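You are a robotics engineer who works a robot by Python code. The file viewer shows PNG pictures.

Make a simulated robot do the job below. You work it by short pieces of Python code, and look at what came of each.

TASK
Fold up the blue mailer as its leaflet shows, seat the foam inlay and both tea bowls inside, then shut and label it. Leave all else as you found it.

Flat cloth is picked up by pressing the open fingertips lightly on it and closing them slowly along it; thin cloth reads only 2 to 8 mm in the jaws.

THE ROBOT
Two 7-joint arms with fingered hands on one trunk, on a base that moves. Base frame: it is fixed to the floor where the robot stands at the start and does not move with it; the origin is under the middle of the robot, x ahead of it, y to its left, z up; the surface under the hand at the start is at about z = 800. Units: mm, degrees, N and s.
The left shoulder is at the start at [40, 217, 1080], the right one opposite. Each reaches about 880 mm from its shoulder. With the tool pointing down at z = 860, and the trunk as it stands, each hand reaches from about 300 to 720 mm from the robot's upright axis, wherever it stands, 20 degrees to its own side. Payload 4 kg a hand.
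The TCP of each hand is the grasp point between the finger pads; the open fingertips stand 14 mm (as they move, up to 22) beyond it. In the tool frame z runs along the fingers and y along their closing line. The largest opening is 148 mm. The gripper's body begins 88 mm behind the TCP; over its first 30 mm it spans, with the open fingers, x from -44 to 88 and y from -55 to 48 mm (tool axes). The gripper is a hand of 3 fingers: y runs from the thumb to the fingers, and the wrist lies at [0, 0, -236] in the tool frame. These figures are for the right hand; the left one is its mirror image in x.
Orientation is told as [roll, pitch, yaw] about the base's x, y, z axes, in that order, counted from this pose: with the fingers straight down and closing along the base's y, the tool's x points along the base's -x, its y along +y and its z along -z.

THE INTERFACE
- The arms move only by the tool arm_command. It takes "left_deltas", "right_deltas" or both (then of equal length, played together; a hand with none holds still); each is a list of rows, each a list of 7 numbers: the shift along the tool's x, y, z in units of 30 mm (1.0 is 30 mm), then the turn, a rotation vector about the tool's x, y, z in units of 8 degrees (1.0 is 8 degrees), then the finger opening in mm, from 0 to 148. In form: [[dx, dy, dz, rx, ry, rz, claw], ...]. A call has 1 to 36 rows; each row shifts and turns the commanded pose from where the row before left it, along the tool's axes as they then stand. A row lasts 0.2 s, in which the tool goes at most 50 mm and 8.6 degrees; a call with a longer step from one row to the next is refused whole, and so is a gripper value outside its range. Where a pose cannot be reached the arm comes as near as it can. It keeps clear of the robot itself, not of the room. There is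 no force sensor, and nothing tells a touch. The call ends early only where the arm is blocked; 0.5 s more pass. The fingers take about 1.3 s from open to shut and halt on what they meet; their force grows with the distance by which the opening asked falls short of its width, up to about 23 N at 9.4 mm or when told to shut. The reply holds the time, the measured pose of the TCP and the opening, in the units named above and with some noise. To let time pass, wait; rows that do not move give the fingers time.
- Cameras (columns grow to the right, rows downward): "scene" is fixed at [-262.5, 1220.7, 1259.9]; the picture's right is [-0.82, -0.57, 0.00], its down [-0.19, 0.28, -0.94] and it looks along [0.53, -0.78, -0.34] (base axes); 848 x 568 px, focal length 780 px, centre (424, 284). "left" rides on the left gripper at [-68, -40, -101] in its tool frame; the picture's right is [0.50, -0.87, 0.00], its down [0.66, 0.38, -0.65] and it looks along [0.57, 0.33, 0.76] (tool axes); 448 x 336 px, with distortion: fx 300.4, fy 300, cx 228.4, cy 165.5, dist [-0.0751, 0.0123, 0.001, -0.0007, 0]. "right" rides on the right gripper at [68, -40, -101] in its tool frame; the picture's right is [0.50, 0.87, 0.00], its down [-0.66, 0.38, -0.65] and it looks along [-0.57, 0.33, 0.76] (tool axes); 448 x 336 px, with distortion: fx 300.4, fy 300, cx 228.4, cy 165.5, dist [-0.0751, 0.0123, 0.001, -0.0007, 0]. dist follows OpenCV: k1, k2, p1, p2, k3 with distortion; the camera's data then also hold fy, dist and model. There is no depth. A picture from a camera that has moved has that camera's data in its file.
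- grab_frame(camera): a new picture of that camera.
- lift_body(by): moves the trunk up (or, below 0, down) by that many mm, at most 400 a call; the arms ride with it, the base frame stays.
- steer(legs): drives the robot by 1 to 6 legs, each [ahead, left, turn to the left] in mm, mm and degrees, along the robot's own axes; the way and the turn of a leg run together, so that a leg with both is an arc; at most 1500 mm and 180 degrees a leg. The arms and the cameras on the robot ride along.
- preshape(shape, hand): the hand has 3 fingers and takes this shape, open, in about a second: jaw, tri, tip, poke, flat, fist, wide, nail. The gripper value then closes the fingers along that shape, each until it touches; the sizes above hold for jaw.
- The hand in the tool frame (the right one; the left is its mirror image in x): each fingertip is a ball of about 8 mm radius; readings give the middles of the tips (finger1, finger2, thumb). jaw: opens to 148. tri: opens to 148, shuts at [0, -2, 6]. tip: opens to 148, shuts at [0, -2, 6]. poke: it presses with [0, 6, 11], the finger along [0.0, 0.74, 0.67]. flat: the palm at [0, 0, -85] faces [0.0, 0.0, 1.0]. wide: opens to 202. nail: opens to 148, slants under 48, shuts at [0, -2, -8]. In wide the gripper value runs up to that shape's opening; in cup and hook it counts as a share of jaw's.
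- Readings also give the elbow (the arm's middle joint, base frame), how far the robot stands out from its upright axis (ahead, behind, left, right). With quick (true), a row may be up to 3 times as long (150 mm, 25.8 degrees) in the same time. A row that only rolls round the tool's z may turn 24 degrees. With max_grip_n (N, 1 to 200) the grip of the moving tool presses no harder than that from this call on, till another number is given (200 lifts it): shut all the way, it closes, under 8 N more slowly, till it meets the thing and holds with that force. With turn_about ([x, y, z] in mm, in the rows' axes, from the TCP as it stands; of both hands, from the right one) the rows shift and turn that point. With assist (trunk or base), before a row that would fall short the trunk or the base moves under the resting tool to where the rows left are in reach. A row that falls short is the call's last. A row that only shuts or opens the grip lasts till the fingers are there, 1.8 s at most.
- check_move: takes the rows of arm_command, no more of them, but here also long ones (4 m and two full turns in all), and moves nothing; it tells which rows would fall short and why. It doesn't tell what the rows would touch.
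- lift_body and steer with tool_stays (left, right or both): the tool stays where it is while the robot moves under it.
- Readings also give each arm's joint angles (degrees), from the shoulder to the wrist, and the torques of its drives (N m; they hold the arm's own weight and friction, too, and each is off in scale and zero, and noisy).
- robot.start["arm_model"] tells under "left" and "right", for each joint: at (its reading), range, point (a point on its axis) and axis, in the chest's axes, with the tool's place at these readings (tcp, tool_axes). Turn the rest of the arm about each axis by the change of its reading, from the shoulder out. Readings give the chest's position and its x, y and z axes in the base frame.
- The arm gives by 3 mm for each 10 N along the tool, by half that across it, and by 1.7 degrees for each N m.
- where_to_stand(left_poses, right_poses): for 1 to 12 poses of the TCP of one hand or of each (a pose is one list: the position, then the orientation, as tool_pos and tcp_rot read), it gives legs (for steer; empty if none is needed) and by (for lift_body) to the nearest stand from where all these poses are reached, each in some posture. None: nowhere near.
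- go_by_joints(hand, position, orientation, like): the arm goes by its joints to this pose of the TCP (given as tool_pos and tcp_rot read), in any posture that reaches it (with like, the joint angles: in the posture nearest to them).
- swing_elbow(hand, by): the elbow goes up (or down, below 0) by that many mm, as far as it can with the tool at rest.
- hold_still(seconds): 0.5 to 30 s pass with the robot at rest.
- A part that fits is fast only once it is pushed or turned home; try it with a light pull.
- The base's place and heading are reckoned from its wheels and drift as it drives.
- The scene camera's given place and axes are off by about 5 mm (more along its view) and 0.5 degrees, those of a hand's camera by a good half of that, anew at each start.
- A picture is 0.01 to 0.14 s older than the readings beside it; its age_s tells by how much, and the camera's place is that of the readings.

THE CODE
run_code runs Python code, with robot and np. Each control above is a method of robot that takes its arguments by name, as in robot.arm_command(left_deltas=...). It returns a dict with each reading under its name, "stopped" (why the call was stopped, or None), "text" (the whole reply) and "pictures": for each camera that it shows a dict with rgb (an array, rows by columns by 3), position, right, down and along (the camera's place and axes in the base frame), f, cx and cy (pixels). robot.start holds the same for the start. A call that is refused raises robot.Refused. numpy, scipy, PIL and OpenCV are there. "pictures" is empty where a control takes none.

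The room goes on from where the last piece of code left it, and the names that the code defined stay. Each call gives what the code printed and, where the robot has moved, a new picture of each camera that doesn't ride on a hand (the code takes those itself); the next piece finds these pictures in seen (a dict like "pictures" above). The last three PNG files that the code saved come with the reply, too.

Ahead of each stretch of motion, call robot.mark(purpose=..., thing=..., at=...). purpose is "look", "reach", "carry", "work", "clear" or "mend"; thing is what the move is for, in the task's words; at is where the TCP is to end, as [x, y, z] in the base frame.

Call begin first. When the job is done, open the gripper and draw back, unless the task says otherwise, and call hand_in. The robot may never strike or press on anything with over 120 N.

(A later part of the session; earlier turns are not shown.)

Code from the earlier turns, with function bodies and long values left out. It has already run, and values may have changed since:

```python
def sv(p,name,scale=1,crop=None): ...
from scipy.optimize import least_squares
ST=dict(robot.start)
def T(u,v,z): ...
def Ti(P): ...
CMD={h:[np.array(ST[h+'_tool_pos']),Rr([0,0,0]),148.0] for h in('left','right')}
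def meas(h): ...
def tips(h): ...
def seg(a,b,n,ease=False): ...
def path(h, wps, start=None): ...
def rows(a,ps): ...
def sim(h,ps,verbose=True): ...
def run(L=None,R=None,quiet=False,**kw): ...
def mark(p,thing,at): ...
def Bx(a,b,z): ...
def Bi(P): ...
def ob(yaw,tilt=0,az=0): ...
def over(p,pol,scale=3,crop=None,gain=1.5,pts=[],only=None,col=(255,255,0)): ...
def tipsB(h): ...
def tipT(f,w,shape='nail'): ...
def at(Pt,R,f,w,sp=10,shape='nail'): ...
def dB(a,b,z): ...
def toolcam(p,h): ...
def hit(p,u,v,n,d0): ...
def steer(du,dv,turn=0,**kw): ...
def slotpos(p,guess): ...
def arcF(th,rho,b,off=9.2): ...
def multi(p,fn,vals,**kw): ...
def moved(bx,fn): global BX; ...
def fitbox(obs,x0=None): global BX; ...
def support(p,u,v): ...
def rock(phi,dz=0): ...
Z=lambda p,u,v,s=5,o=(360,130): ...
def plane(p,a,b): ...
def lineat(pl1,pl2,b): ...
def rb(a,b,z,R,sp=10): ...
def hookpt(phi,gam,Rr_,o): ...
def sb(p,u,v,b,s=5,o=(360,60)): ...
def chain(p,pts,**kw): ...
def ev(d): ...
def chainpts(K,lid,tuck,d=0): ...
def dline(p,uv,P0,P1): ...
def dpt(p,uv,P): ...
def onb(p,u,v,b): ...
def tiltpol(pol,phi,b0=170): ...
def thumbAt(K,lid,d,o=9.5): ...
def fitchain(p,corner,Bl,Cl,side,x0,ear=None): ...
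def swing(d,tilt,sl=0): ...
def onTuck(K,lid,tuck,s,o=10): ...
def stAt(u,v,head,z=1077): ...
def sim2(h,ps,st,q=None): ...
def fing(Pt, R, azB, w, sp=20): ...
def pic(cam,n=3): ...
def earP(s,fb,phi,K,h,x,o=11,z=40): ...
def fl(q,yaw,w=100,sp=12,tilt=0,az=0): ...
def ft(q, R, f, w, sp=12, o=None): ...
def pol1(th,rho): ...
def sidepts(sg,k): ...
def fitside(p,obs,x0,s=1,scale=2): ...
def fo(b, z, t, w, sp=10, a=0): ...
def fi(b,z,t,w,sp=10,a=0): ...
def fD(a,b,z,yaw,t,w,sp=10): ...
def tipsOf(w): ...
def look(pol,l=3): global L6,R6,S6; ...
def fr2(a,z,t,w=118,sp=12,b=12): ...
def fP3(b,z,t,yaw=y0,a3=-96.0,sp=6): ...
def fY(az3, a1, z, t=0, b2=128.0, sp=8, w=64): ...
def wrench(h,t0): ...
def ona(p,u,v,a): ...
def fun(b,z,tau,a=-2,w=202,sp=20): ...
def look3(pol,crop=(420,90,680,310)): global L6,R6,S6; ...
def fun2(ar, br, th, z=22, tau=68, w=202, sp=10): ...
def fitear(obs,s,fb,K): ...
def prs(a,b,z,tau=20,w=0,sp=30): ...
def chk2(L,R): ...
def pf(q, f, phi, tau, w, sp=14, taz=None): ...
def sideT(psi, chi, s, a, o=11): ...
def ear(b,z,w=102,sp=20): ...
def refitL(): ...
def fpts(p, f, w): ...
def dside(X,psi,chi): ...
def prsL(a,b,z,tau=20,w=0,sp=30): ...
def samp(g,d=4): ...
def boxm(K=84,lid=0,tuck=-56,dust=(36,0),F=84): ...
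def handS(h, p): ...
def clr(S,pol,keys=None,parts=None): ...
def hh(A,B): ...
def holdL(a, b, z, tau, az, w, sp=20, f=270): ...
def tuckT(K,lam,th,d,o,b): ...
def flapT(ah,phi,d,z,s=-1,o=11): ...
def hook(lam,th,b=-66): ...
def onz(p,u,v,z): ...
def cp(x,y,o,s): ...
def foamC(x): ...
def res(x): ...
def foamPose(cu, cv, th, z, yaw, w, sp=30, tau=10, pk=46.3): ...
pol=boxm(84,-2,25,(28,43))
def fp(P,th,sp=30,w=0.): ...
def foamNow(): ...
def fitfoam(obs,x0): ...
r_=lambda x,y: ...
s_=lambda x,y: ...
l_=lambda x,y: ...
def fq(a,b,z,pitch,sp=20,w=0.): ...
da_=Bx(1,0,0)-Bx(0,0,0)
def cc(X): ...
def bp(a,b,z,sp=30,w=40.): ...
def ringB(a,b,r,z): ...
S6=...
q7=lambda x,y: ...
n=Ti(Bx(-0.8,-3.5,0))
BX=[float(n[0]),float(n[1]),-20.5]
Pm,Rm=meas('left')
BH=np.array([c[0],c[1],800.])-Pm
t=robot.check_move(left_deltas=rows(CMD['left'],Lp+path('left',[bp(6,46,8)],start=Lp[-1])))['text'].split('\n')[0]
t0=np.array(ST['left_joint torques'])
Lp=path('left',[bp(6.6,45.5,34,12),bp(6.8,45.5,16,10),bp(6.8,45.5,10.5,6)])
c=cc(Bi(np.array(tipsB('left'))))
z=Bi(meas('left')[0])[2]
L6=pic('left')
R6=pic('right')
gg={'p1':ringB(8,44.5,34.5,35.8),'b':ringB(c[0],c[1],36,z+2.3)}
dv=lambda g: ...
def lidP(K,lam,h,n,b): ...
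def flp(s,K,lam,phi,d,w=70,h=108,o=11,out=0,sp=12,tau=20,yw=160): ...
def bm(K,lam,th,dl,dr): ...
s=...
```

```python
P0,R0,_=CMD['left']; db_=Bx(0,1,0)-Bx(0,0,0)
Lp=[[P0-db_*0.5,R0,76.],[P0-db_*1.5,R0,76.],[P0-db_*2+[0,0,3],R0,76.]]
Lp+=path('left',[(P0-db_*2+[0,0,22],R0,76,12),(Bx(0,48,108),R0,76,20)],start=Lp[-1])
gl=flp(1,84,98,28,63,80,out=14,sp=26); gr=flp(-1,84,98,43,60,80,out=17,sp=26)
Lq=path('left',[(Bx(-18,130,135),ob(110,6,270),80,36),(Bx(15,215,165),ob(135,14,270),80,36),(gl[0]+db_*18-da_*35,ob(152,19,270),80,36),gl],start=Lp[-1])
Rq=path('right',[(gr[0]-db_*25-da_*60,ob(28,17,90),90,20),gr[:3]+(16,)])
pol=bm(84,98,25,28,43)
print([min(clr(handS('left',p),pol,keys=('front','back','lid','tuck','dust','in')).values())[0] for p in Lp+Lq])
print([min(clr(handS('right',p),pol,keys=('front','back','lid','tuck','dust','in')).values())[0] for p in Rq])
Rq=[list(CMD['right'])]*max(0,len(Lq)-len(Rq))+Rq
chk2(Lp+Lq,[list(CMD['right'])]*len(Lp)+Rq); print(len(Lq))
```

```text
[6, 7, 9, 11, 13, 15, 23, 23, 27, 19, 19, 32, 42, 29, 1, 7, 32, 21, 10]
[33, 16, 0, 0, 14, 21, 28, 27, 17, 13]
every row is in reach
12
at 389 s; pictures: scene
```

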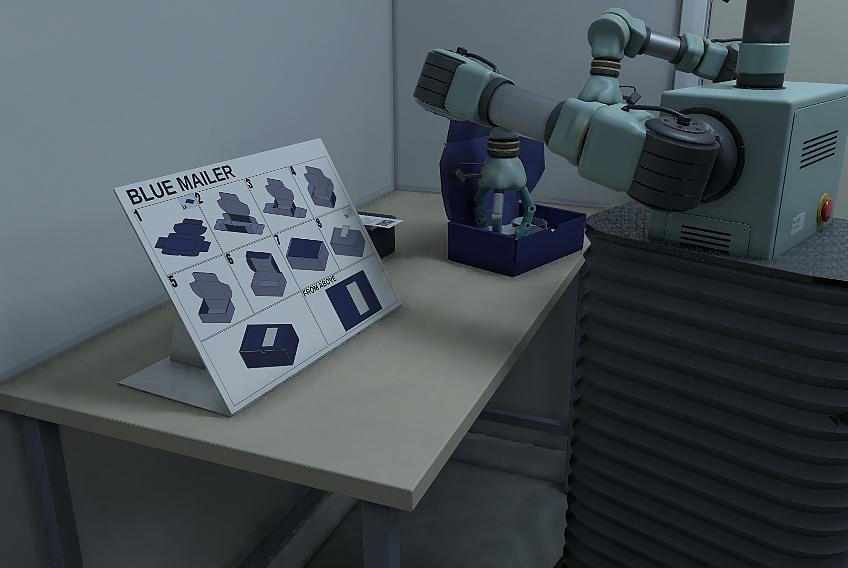

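```python
Lq=path('left',[(Bx(-18,135,135),ob(110,6,270),80,38),(Bx(12,228,165),ob(135,14,270),80,38),(gl[0]+db_*42-da_*55,ob(150,19,270),80,38),gl],start=Lp[-1])
Rq=path('right',[(Bx(20,-230,182),ob(33,14,90),95,26),(gr[0]-db_*38-da_*45,ob(26,18,90),80,20),gr[:3]+(16,)])
cl=[min(clr(handS('left',p),pol,keys=('front','back','lid','tuck','dust','in')).values())[0] for p in Lq]
cr=[min(clr(handS('right',p),pol,keys=('front','back','lid','tuck','dust','in')).values())[0] for p in Rq]
print(cl,cr); sim('right',Rq)
Rq=[list(CMD['right'])]*max(0,len(Lq)-len(Rq))+Rq
chk2(Lp+Lq,[list(CMD['right'])]*len(Lp)+Rq)
if min(cl+cr)>=9:
    mark('clear','second tea bowl',Lp[-1][0]); run(L=Lp,quiet=True)
    mark('reach',"mailer's dust flaps",Lq[-1][0]); run(L=Lq,R=Rq,max_grip_n=200)
    look3({k:v for k,v in pol.items() if k.startswith(('lid','dust','tuck','front','back','out'))})
```

```text
[23, 26, 19, 23, 40, 43, 36, 19, 15, 27, 36, 25, 10] [34, 22, 19, 18, 25, 37, 40, 34, 21, 13]
right 10 rows; ik err 0.0 elbow v -513.0 -463.0 z 1140.0 end [ 151. -463. 1143.] q [ 102.   39.  -88.   62. -107.  116.   58.]
every row is in reach
>> ["left joints allow a turn about the tool's z of: [220.0, -150.0]"]
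>> ["left joints allow a turn about the tool's z of: [240.0, -90.0]", "right joints allow a turn about the tool's z of: [120.0, -230.0]"]
left uvz [591.7 -57.3 983.9] err [-1.5 -1.  -1.4] rot err [-0.2  0.1 -0.3] w 79.5 elbow [ 449.  245. 1182.]
   q [107.5, 23.7, -100.4, 63.3, -88.5, 98.2, 77.3] tq [20.99, -0.68, 7.26, -0.77, 0.4, -0.21, 0.0]
   tips [[544.7, -50.4, 980.8], [606.3, -102.0, 990.6], [621.6, -26.4, 962.9]]
right uvz [ 451.2 -401.6  986.9] err [ 1.   0.5 -0.2] rot err [-0.2  0.1 -0. ] w 79.3 elbow [ 149. -463. 1147.]
   q [102.3, 40.2, -87.3, 63.6, -107.2, 116.4, 58.5] tq [18.84, -3.33, 7.16, 1.05, 0.41, 0.26, -0.29]
   tips [[410.8, -376.0, 984.5], [492.7, -378.4, 993.6], [452.9, -445.3, 965.7]]
[array([ 79.2, 178.7, 180.8]), array([154.9, 152. , 190.6]), array([142.8, 228.2, 162.9])] [array([  67.8, -173.2,  184.5]), array([ 145.3, -146.7,  193.6]), array([ 131.4, -223.3,  165.7])]
at 395 s; pictures: scene, l.png, s.png, o.png
```

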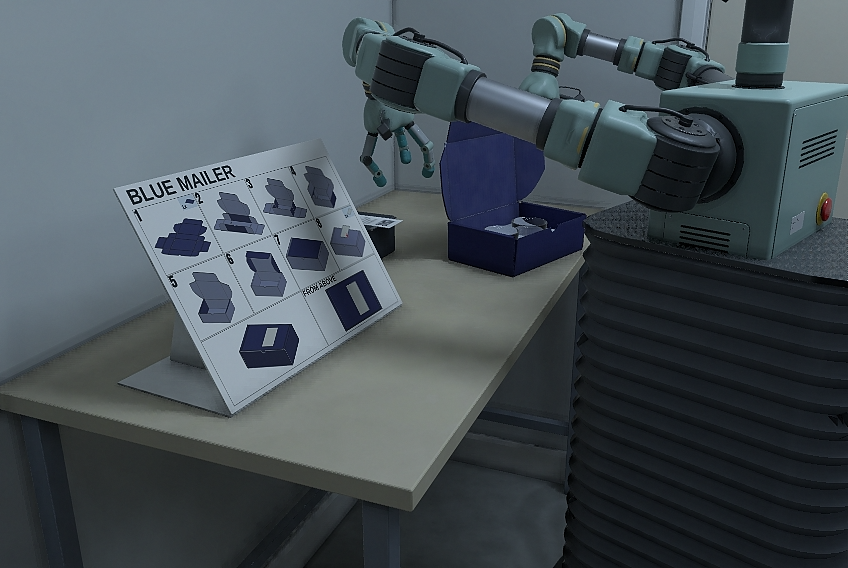

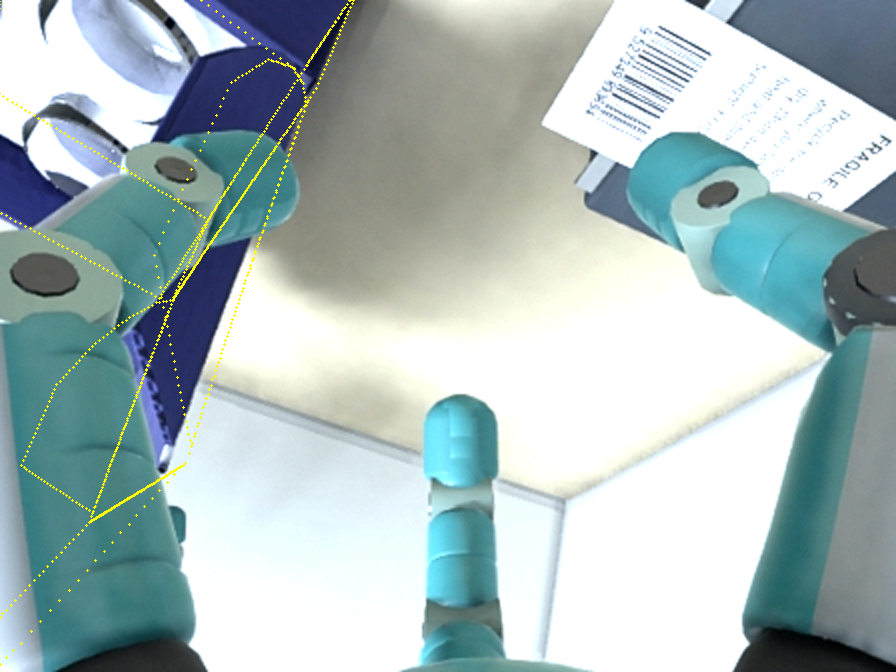

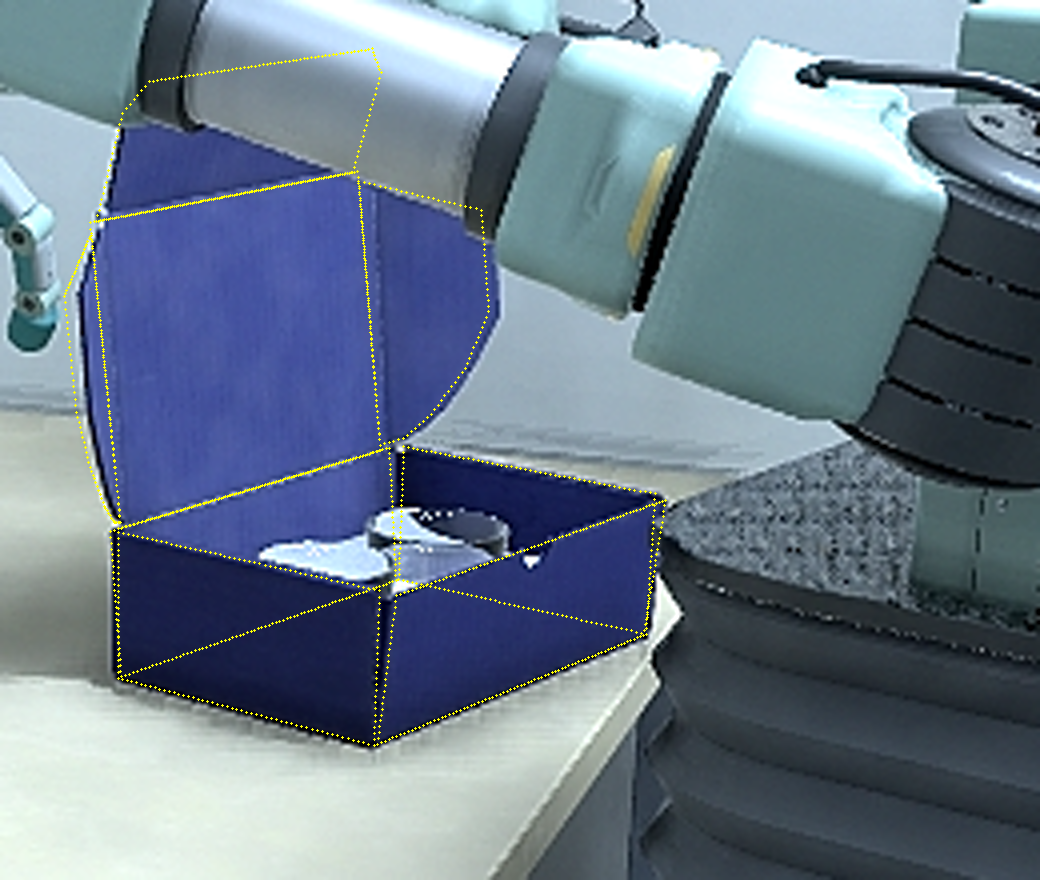

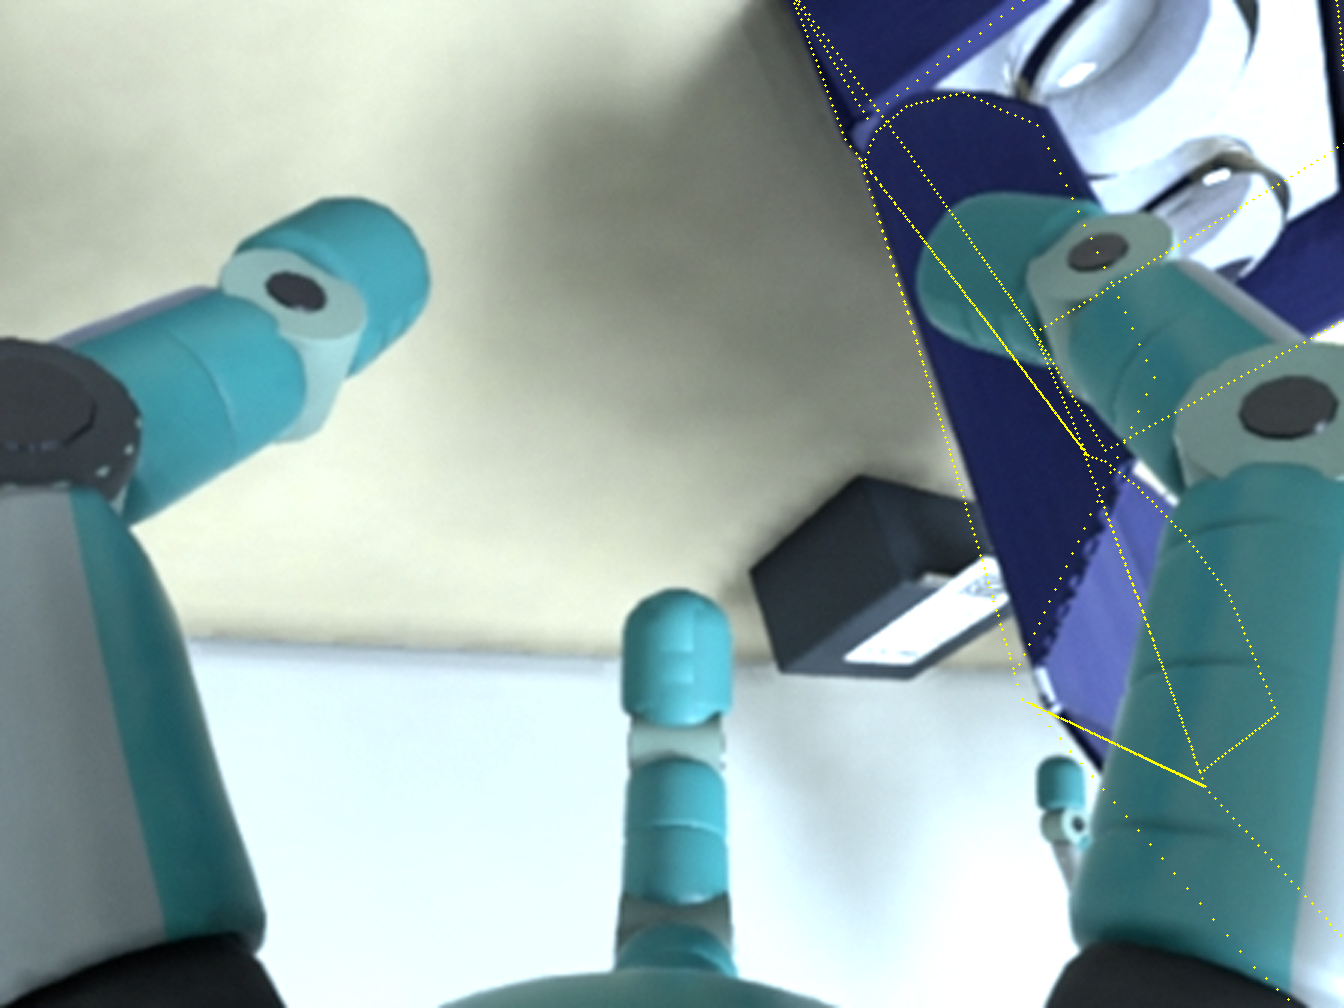

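```python
LAB_L,LAB_R=L6,R6
def flapP(s,K,lam,phi,h,d): c,sn=ev(phi); return lidP(K,lam,h,d*sn,s*(105.5+d*c))
def res(x):
    lam,pl,pr,Lh=x
    return dpt(L6,l_(163,468),Bx(*lidP(84,lam,Lh,0,105.5)))+dpt(L6,l_(200,55),Bx(*flapP(1,84,lam,pl,66,63)))+dpt(R6,r_(1045,700),Bx(*lidP(84,lam,Lh,0,-105.5)))+dpt(R6,r_(1048,108),Bx(*flapP(-1,84,lam,pr,66,63)))+dpt(S6,s_(97,215),Bx(*lidP(84,lam,Lh,0,105.5)))
o=least_squares(res,[96,30,43,146]); print(o.x.round(1),o.fun.round(1))
pol=bm(84,o.x[0],25,o.x[1],o.x[2]); P_={k:v for k,v in pol.items() if k.startswith(('lid','dust','tuck','back'))}
sv(over(L6,P_,scale=4,gain=2.5,crop=(0,0,200,270)),'l.png'); sv(over(R6,P_,scale=4,gain=2.5,crop=(248,0,448,270)),'o.png')
```

```text
[ 96.   34.4  43.2 149.5] [ 0.5  0.2 -0.4  3.5  1.6  1.3 -0.   0.4  1.1  1.6]
at 395 s; pictures: l.png, o.png
```

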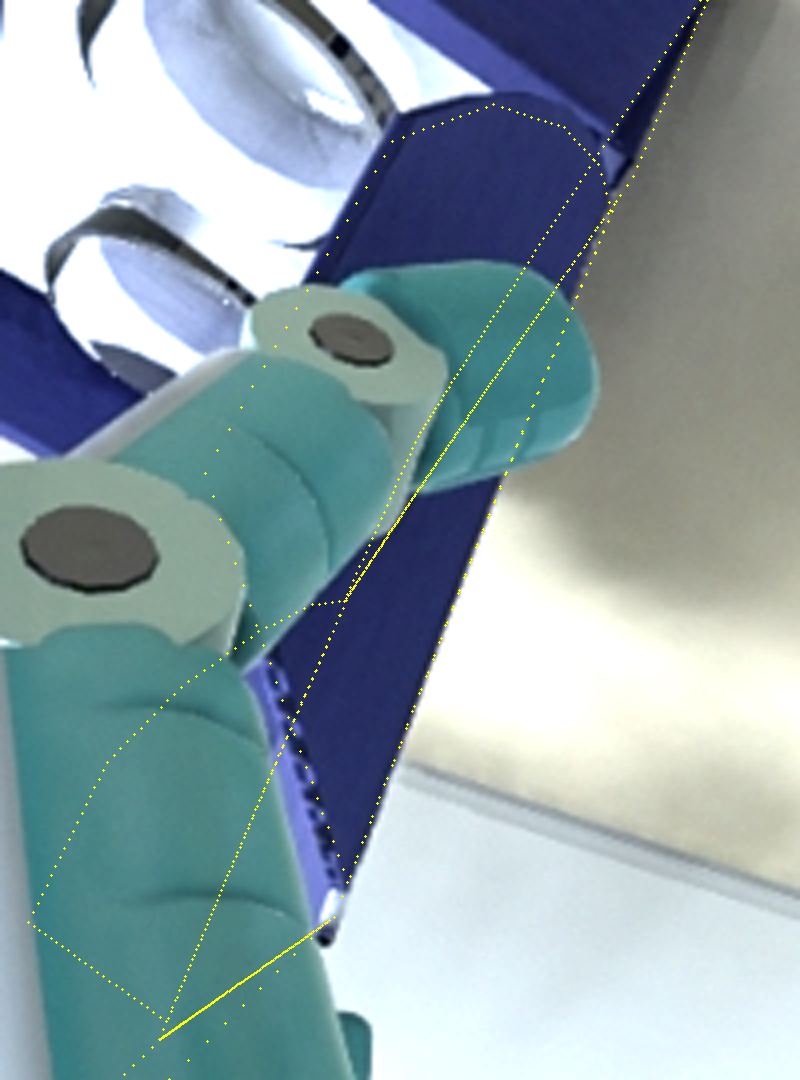

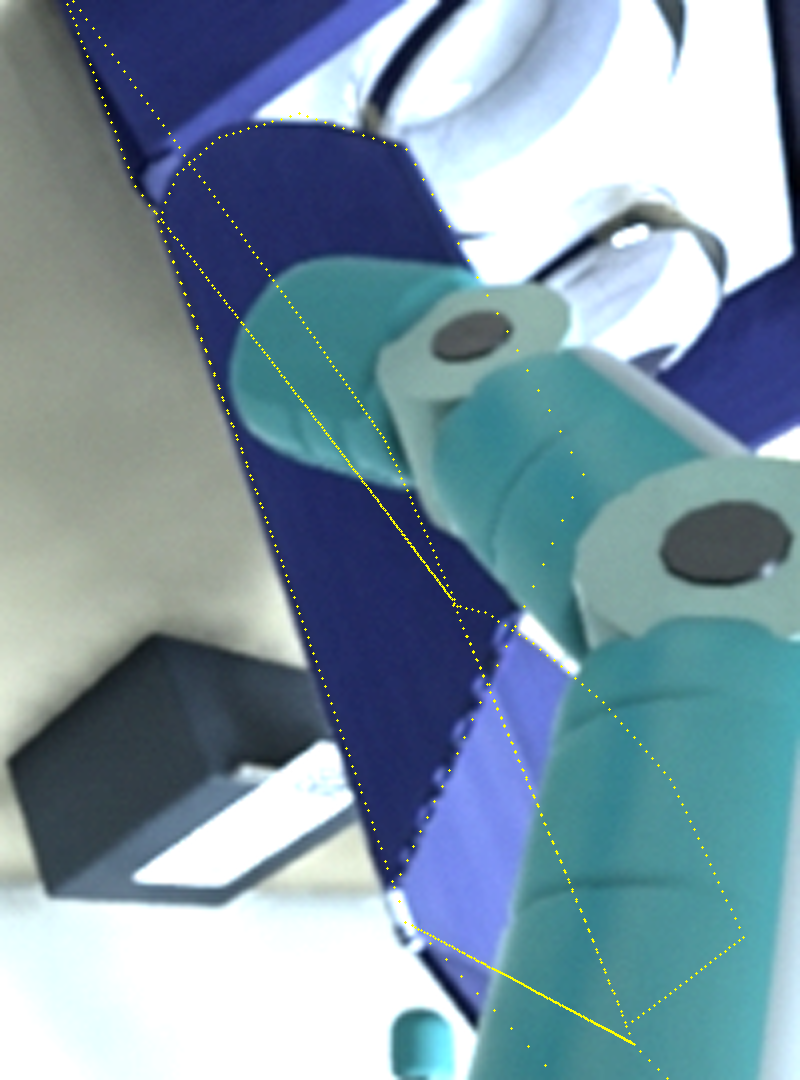

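```python
def chain(h,ws,ns,start=None):
    a=list(start or CMD[h]); out=[]
    for w_,n in zip(ws,ns):
        b=[np.array(w_[0]),w_[1],float(w_[2])]; out+=seg(a,b,n); a=b
    return out
lams=[96,96,95,94,93]
wl=[flp(1,84,l,p,d,80) for l,(p,d) in zip(lams,[(34,62),(50,54),(68,47),(86,43),(102,42)])]
wr=[flp(-1,84,l,p,d,80) for l,(p,d) in zip(lams,[(43,60),(59,52),(76,46),(92,43),(102,42)])]
Lp=chain('left',wl,[2,2,2,2,2]); Rp=chain('right',wr,[2,2,2,2,2])
chk2(Lp,Rp)
tl=np.array(ST['left_joint torques']);tr=np.array(ST['right_joint torques'])
mark('work',"mailer's dust flaps",Lp[-1][0]); run(L=Lp,R=Rp); print(wrench('left',tl),wrench('right',tr))
pol=bm(84,93,25,102,102); look3({k:v for k,v in pol.items() if k.startswith(('lid','dust','tuck','front','back','out'))})
```

```text
every row is in reach
>> ["left joints allow a turn about the tool's z of: [260.0, -80.0]", "right joints allow a turn about the tool's z of: [100.0, -240.0]"]
left uvz [ 538.4 -112.8  984.9] err [ 1.6  0.1 -0.8] rot err [-0.   0.  -0.1] w 79.5 elbow [ 447.  218. 1183.]
   q [107.6, 19.9, -97.6, 72.0, -89.2, 93.3, 92.0] tq [20.43, -1.23, 8.28, -0.44, 0.86, -0.27, 0.13]
   tips [[491.1, -104.1, 981.4], [553.2, -157.5, 991.4], [568.3, -81.7, 964.1]]
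right uvz [ 457.8 -330.6  985.4] err [ 3.2  2.2 -0.3] rot err [-0.1  0.2  0.3] w 79.3 elbow [ 159. -455. 1139.]
   q [100.2, 38.3, -83.1, 74.8, -107.0, 112.5, 73.2] tq [18.97, -3.21, 7.61, 1.18, 0.78, 0.17, -0.12]
   tips [[417.9, -305.3, 982.2], [499.1, -307.2, 992.1], [459.6, -374.3, 964.1]]
(array([2.1, 0.7, 1. ]), array([ 0.87, -0.01, -0.24])) (array([ 1.9, -1.3,  0.5]), array([-0.26,  0.7 ,  0.38]))
[array([ 47.7, 109.6, 181.4]), array([124.6,  81.4, 191.4]), array([112.2, 157.7, 164.1])] [array([  49.7, -104.4,  182.2]), array([126.4, -77.8, 192.1]), array([ 112.9, -154.5,  164.1])]
at 398 s; pictures: scene, l.png, s.png, o.png
```

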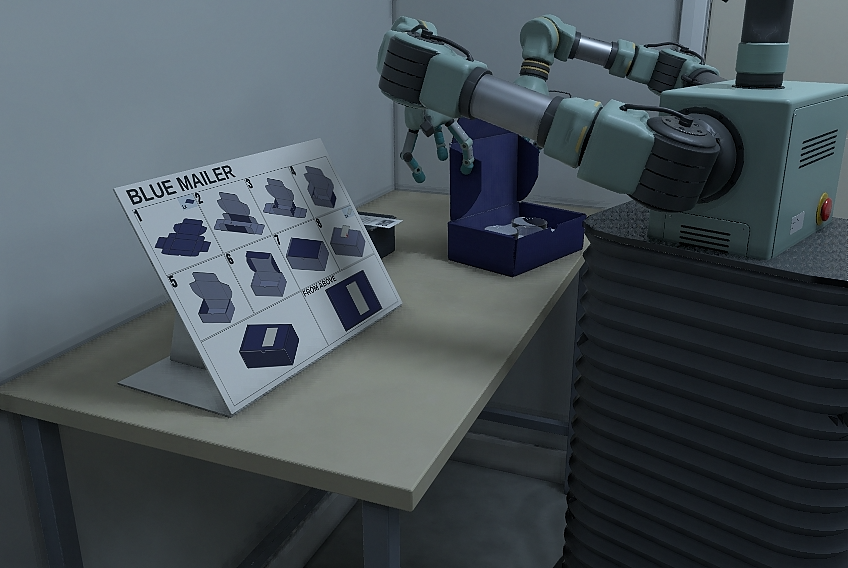

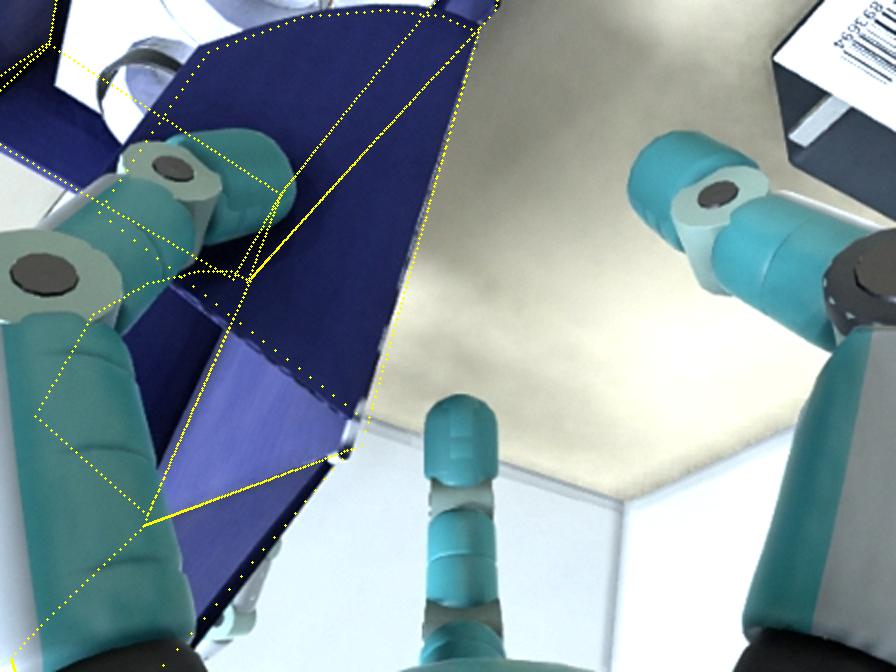

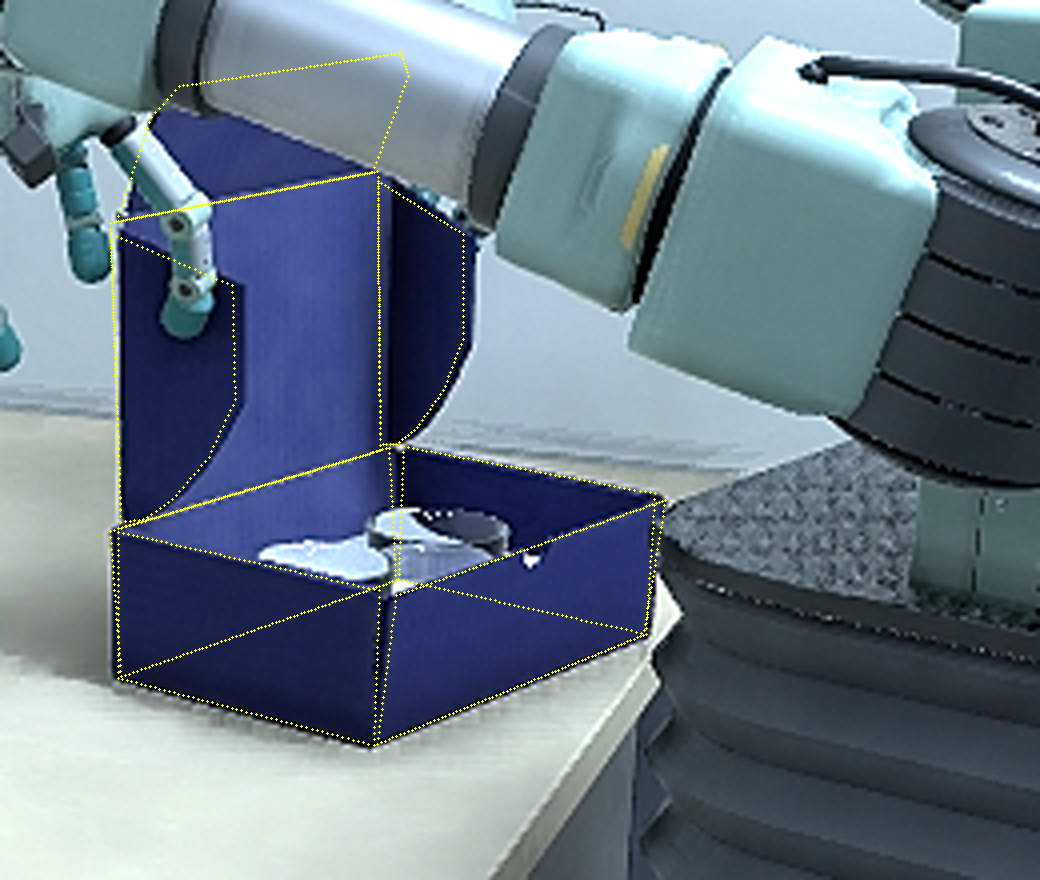

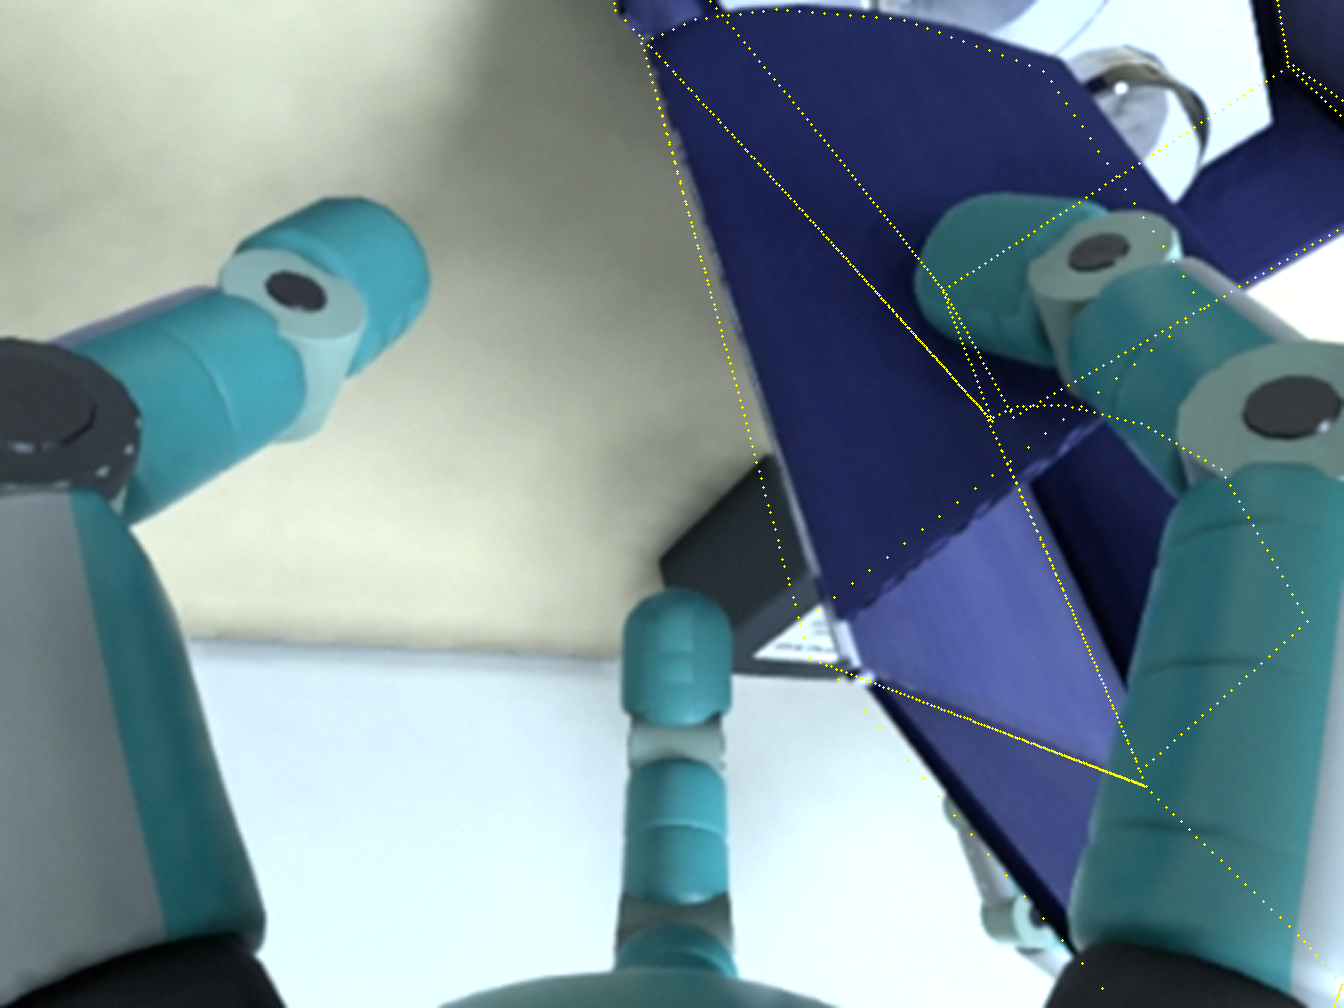

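```python
st=[(85,84),(86,76),(87,68),(88,60),(88,52),(88,43)]
wl=[flp(1,K,l,102.5,39.5,80) for K,l in st]; wr=[flp(-1,K,l,102.5,39.5,80) for K,l in st]
Lp=chain('left',wl,[2]*6); Rp=chain('right',wr,[2]*6)
chk2(Lp,Rp)
mark('work',"mailer's lid",Lp[-1][0]); run(L=Lp,R=Rp); print(wrench('left',tl),wrench('right',tr))
pol=bm(88,43,25,102,102); look3({k:v for k,v in pol.items() if k.startswith(('lid','dust','tuck','front','back','out'))})
```

```text
every row is in reach
>> ["left joints allow a turn about the tool's z of: [280.0, -60.0]", "right joints allow a turn about the tool's z of: [110.0, -260.0]"]
left uvz [468.7 -85.4 918.8] err [ 1.4  1.3 -0.9] rot err [-0.1  0.  -0. ] w 80.3 elbow [ 453.  272. 1153.]
   q [103.4, 28.2, -98.0, 97.3, -93.7, 80.8, 112.8] tq [18.11, 0.9, 7.57, -0.04, 0.28, -0.3, -0.03]
   tips [[420.2, -78.3, 918.0], [484.3, -130.6, 925.8], [498.5, -54.3, 897.9]]
right uvz [ 388.  -307.8  920.5] err [ 3.1 -0.8  0.8] rot err [-0.1  0.   0. ] w 79.8 elbow [ 105. -494. 1087.]
   q [90.6, 48.9, -78.7, 99.7, -107.9, 103.5, 89.9] tq [15.99, -1.12, 7.78, 1.62, 0.41, 0.19, -0.37]
   tips [[347.5, -281.2, 918.6], [430.3, -284.4, 927.8], [389.7, -351.4, 899.2]]
(array([ 3. , -5.2,  5.6]), array([ 2.87, -0.04, -0.35])) (array([8.9, 0.3, 6.9]), array([-1.92,  3.04,  0.89]))
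[array([-27.7, 109. , 118. ]), array([ 50.7,  82.5, 125.8]), array([ 37.3, 158.9,  97.9])] [array([ -24.8, -106.6,  118.6]), array([ 53.9, -80.5, 127.8]), array([  39.4, -157.5,   99.2])]
at 401 s; pictures: scene, l.png, s.png, o.png
```

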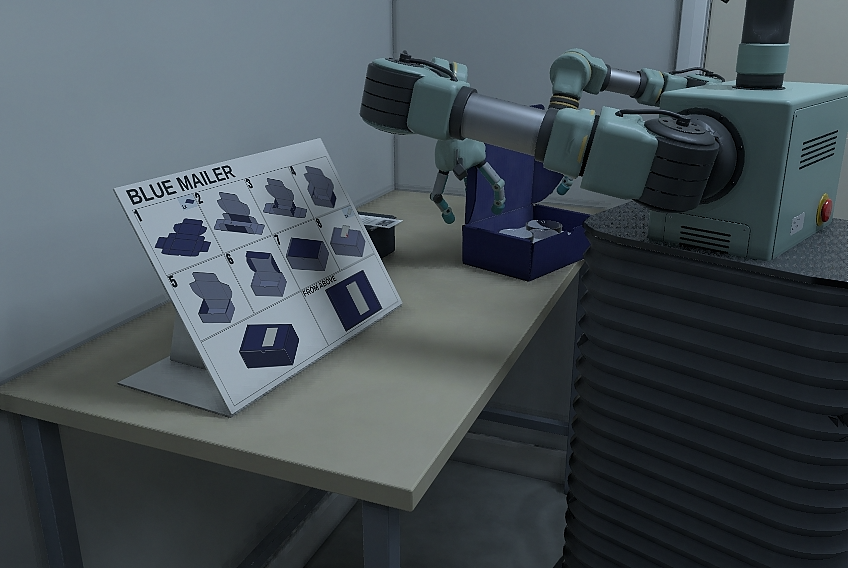

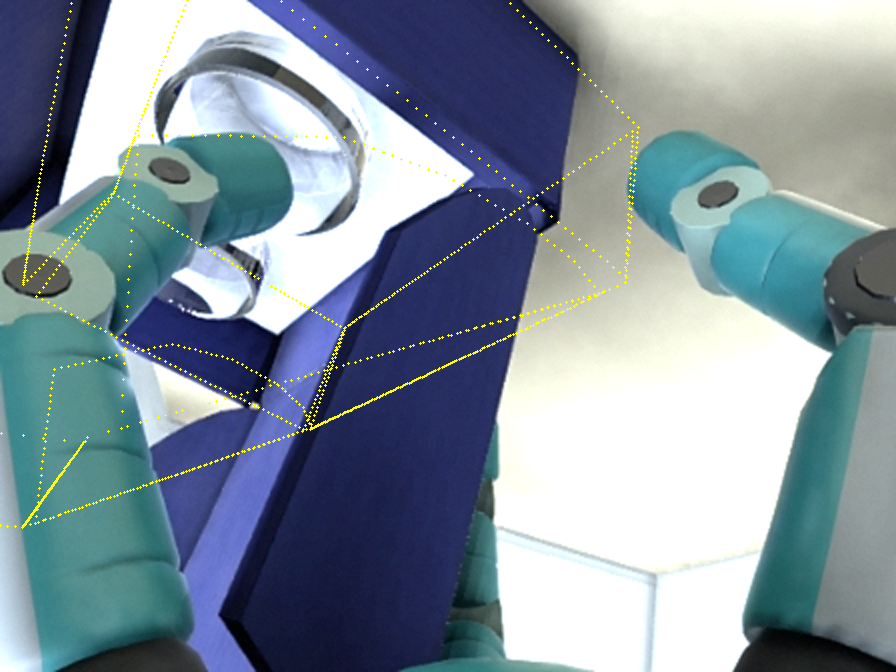

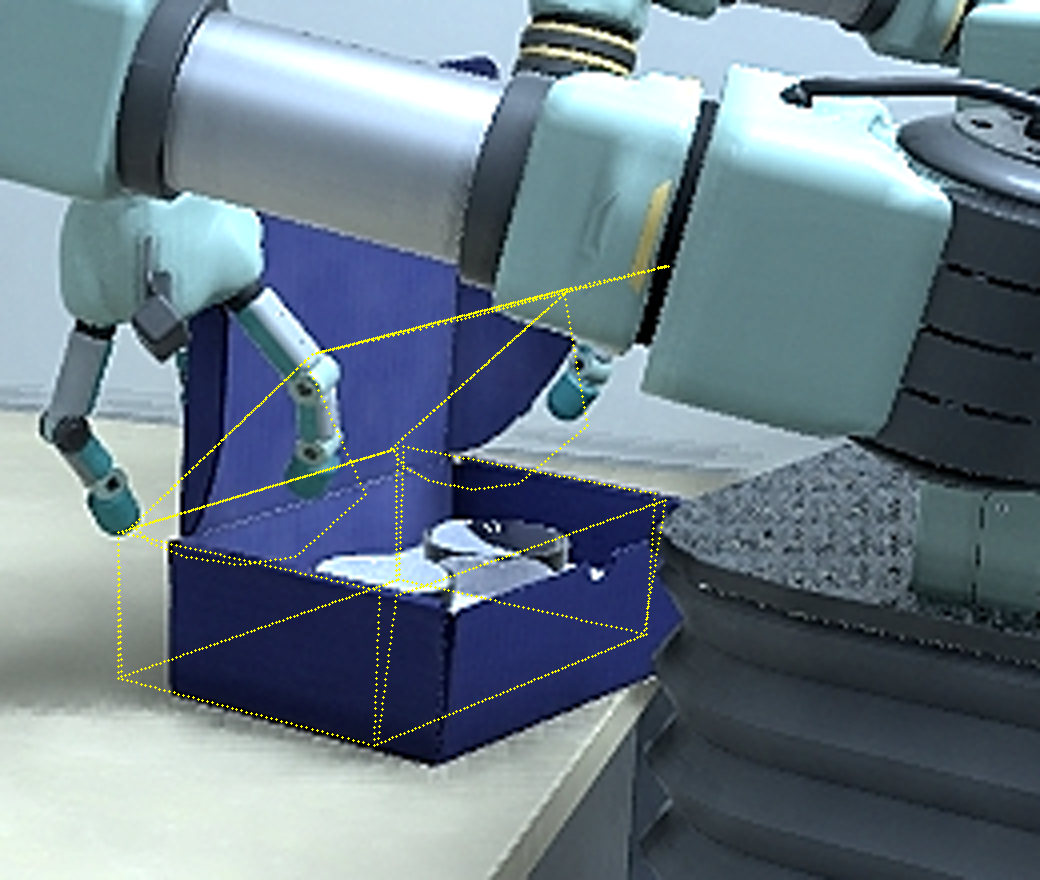

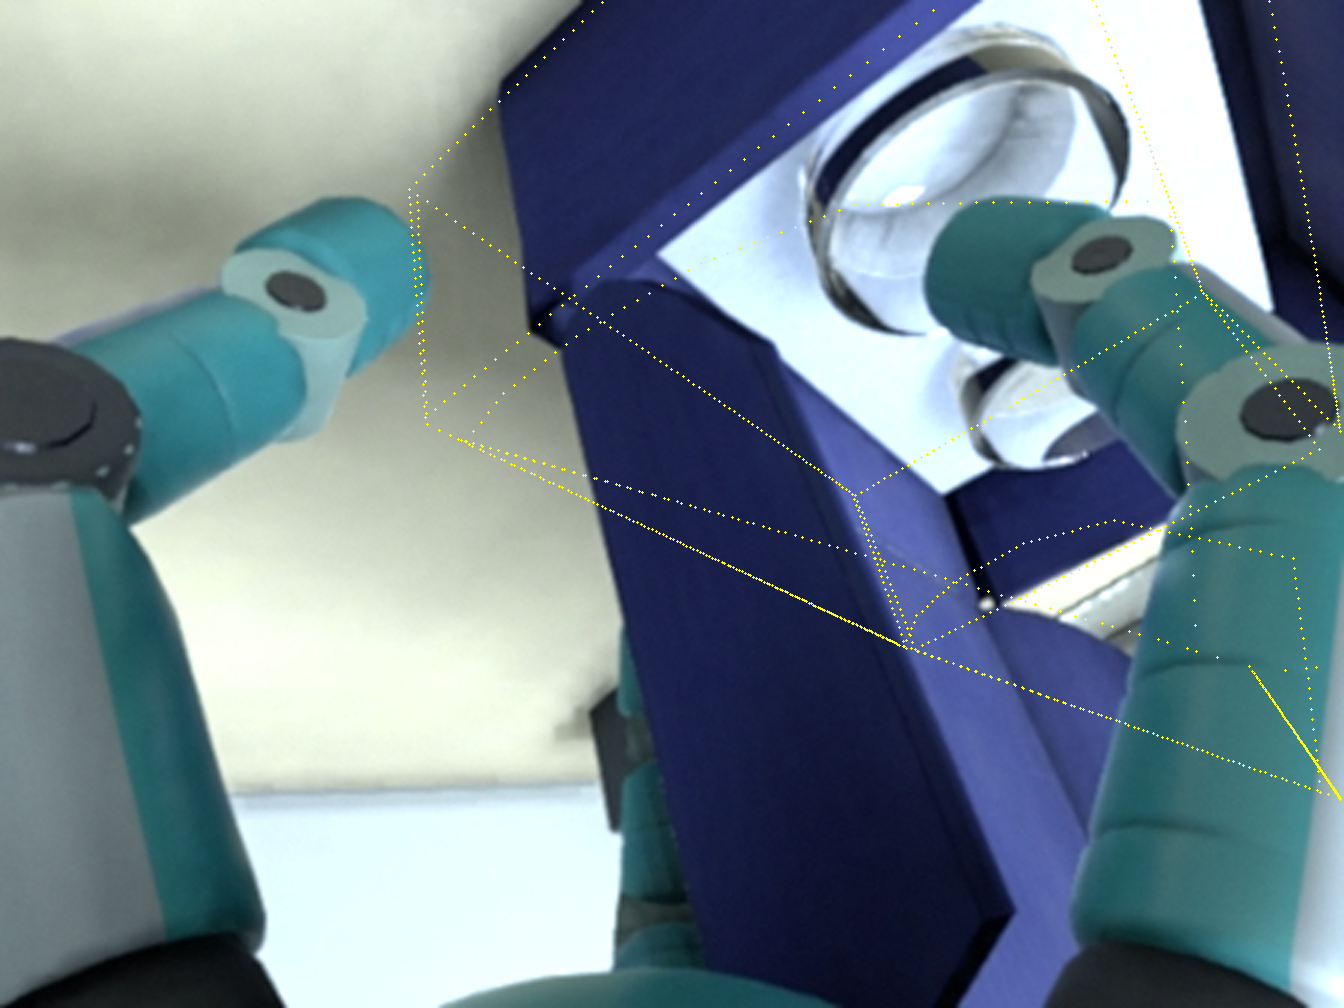

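```python
oldBX=list(BX)
obs=[(L6,*l_(579,55),(76.5,117,0.5)),(R6,*r_(499,90),(76.5,-117,0.5)),(S6,*s_(170,692),(76.5,117,0.5)),(S6,*s_(437,766),(-76.5,117,0.5))]
fitbox(obs); n=list(BX); BX=oldBX; print('centre in old frame',Bi(T(n[0],n[1],800)).round(1)); BX=n
print([Ti(Bx(a,b,0)).round() for a in(-77,77) for b in(-117,117)])
pol=bm(86,88,25,50,50); P_={k:v for k,v in pol.items() if k.startswith(('lid','dust','tuck','front','back','out'))}
look3(P_)
```

```text
fit [ 375.8 -177.8  -20.2] res [-0.4  1.3  0.9  0.9  0.7  1.5  0.3  0.4]
centre in old frame [-34.4   0.3   0. ]
[array([ 263., -261.,  800.]), array([344., -41., 800.]), array([ 408., -314.,  800.]), array([488., -94., 800.])]
[array([  7.4, 108.7, 118. ]), array([ 85.6,  81.7, 125.8]), array([ 72.6, 158.2,  97.9])] [array([   9. , -106.9,  118.6]), array([ 87.9, -81.3, 127.8]), array([  72.9, -158.2,   99.2])]
at 401 s; pictures: l.png, s.png, o.png
```

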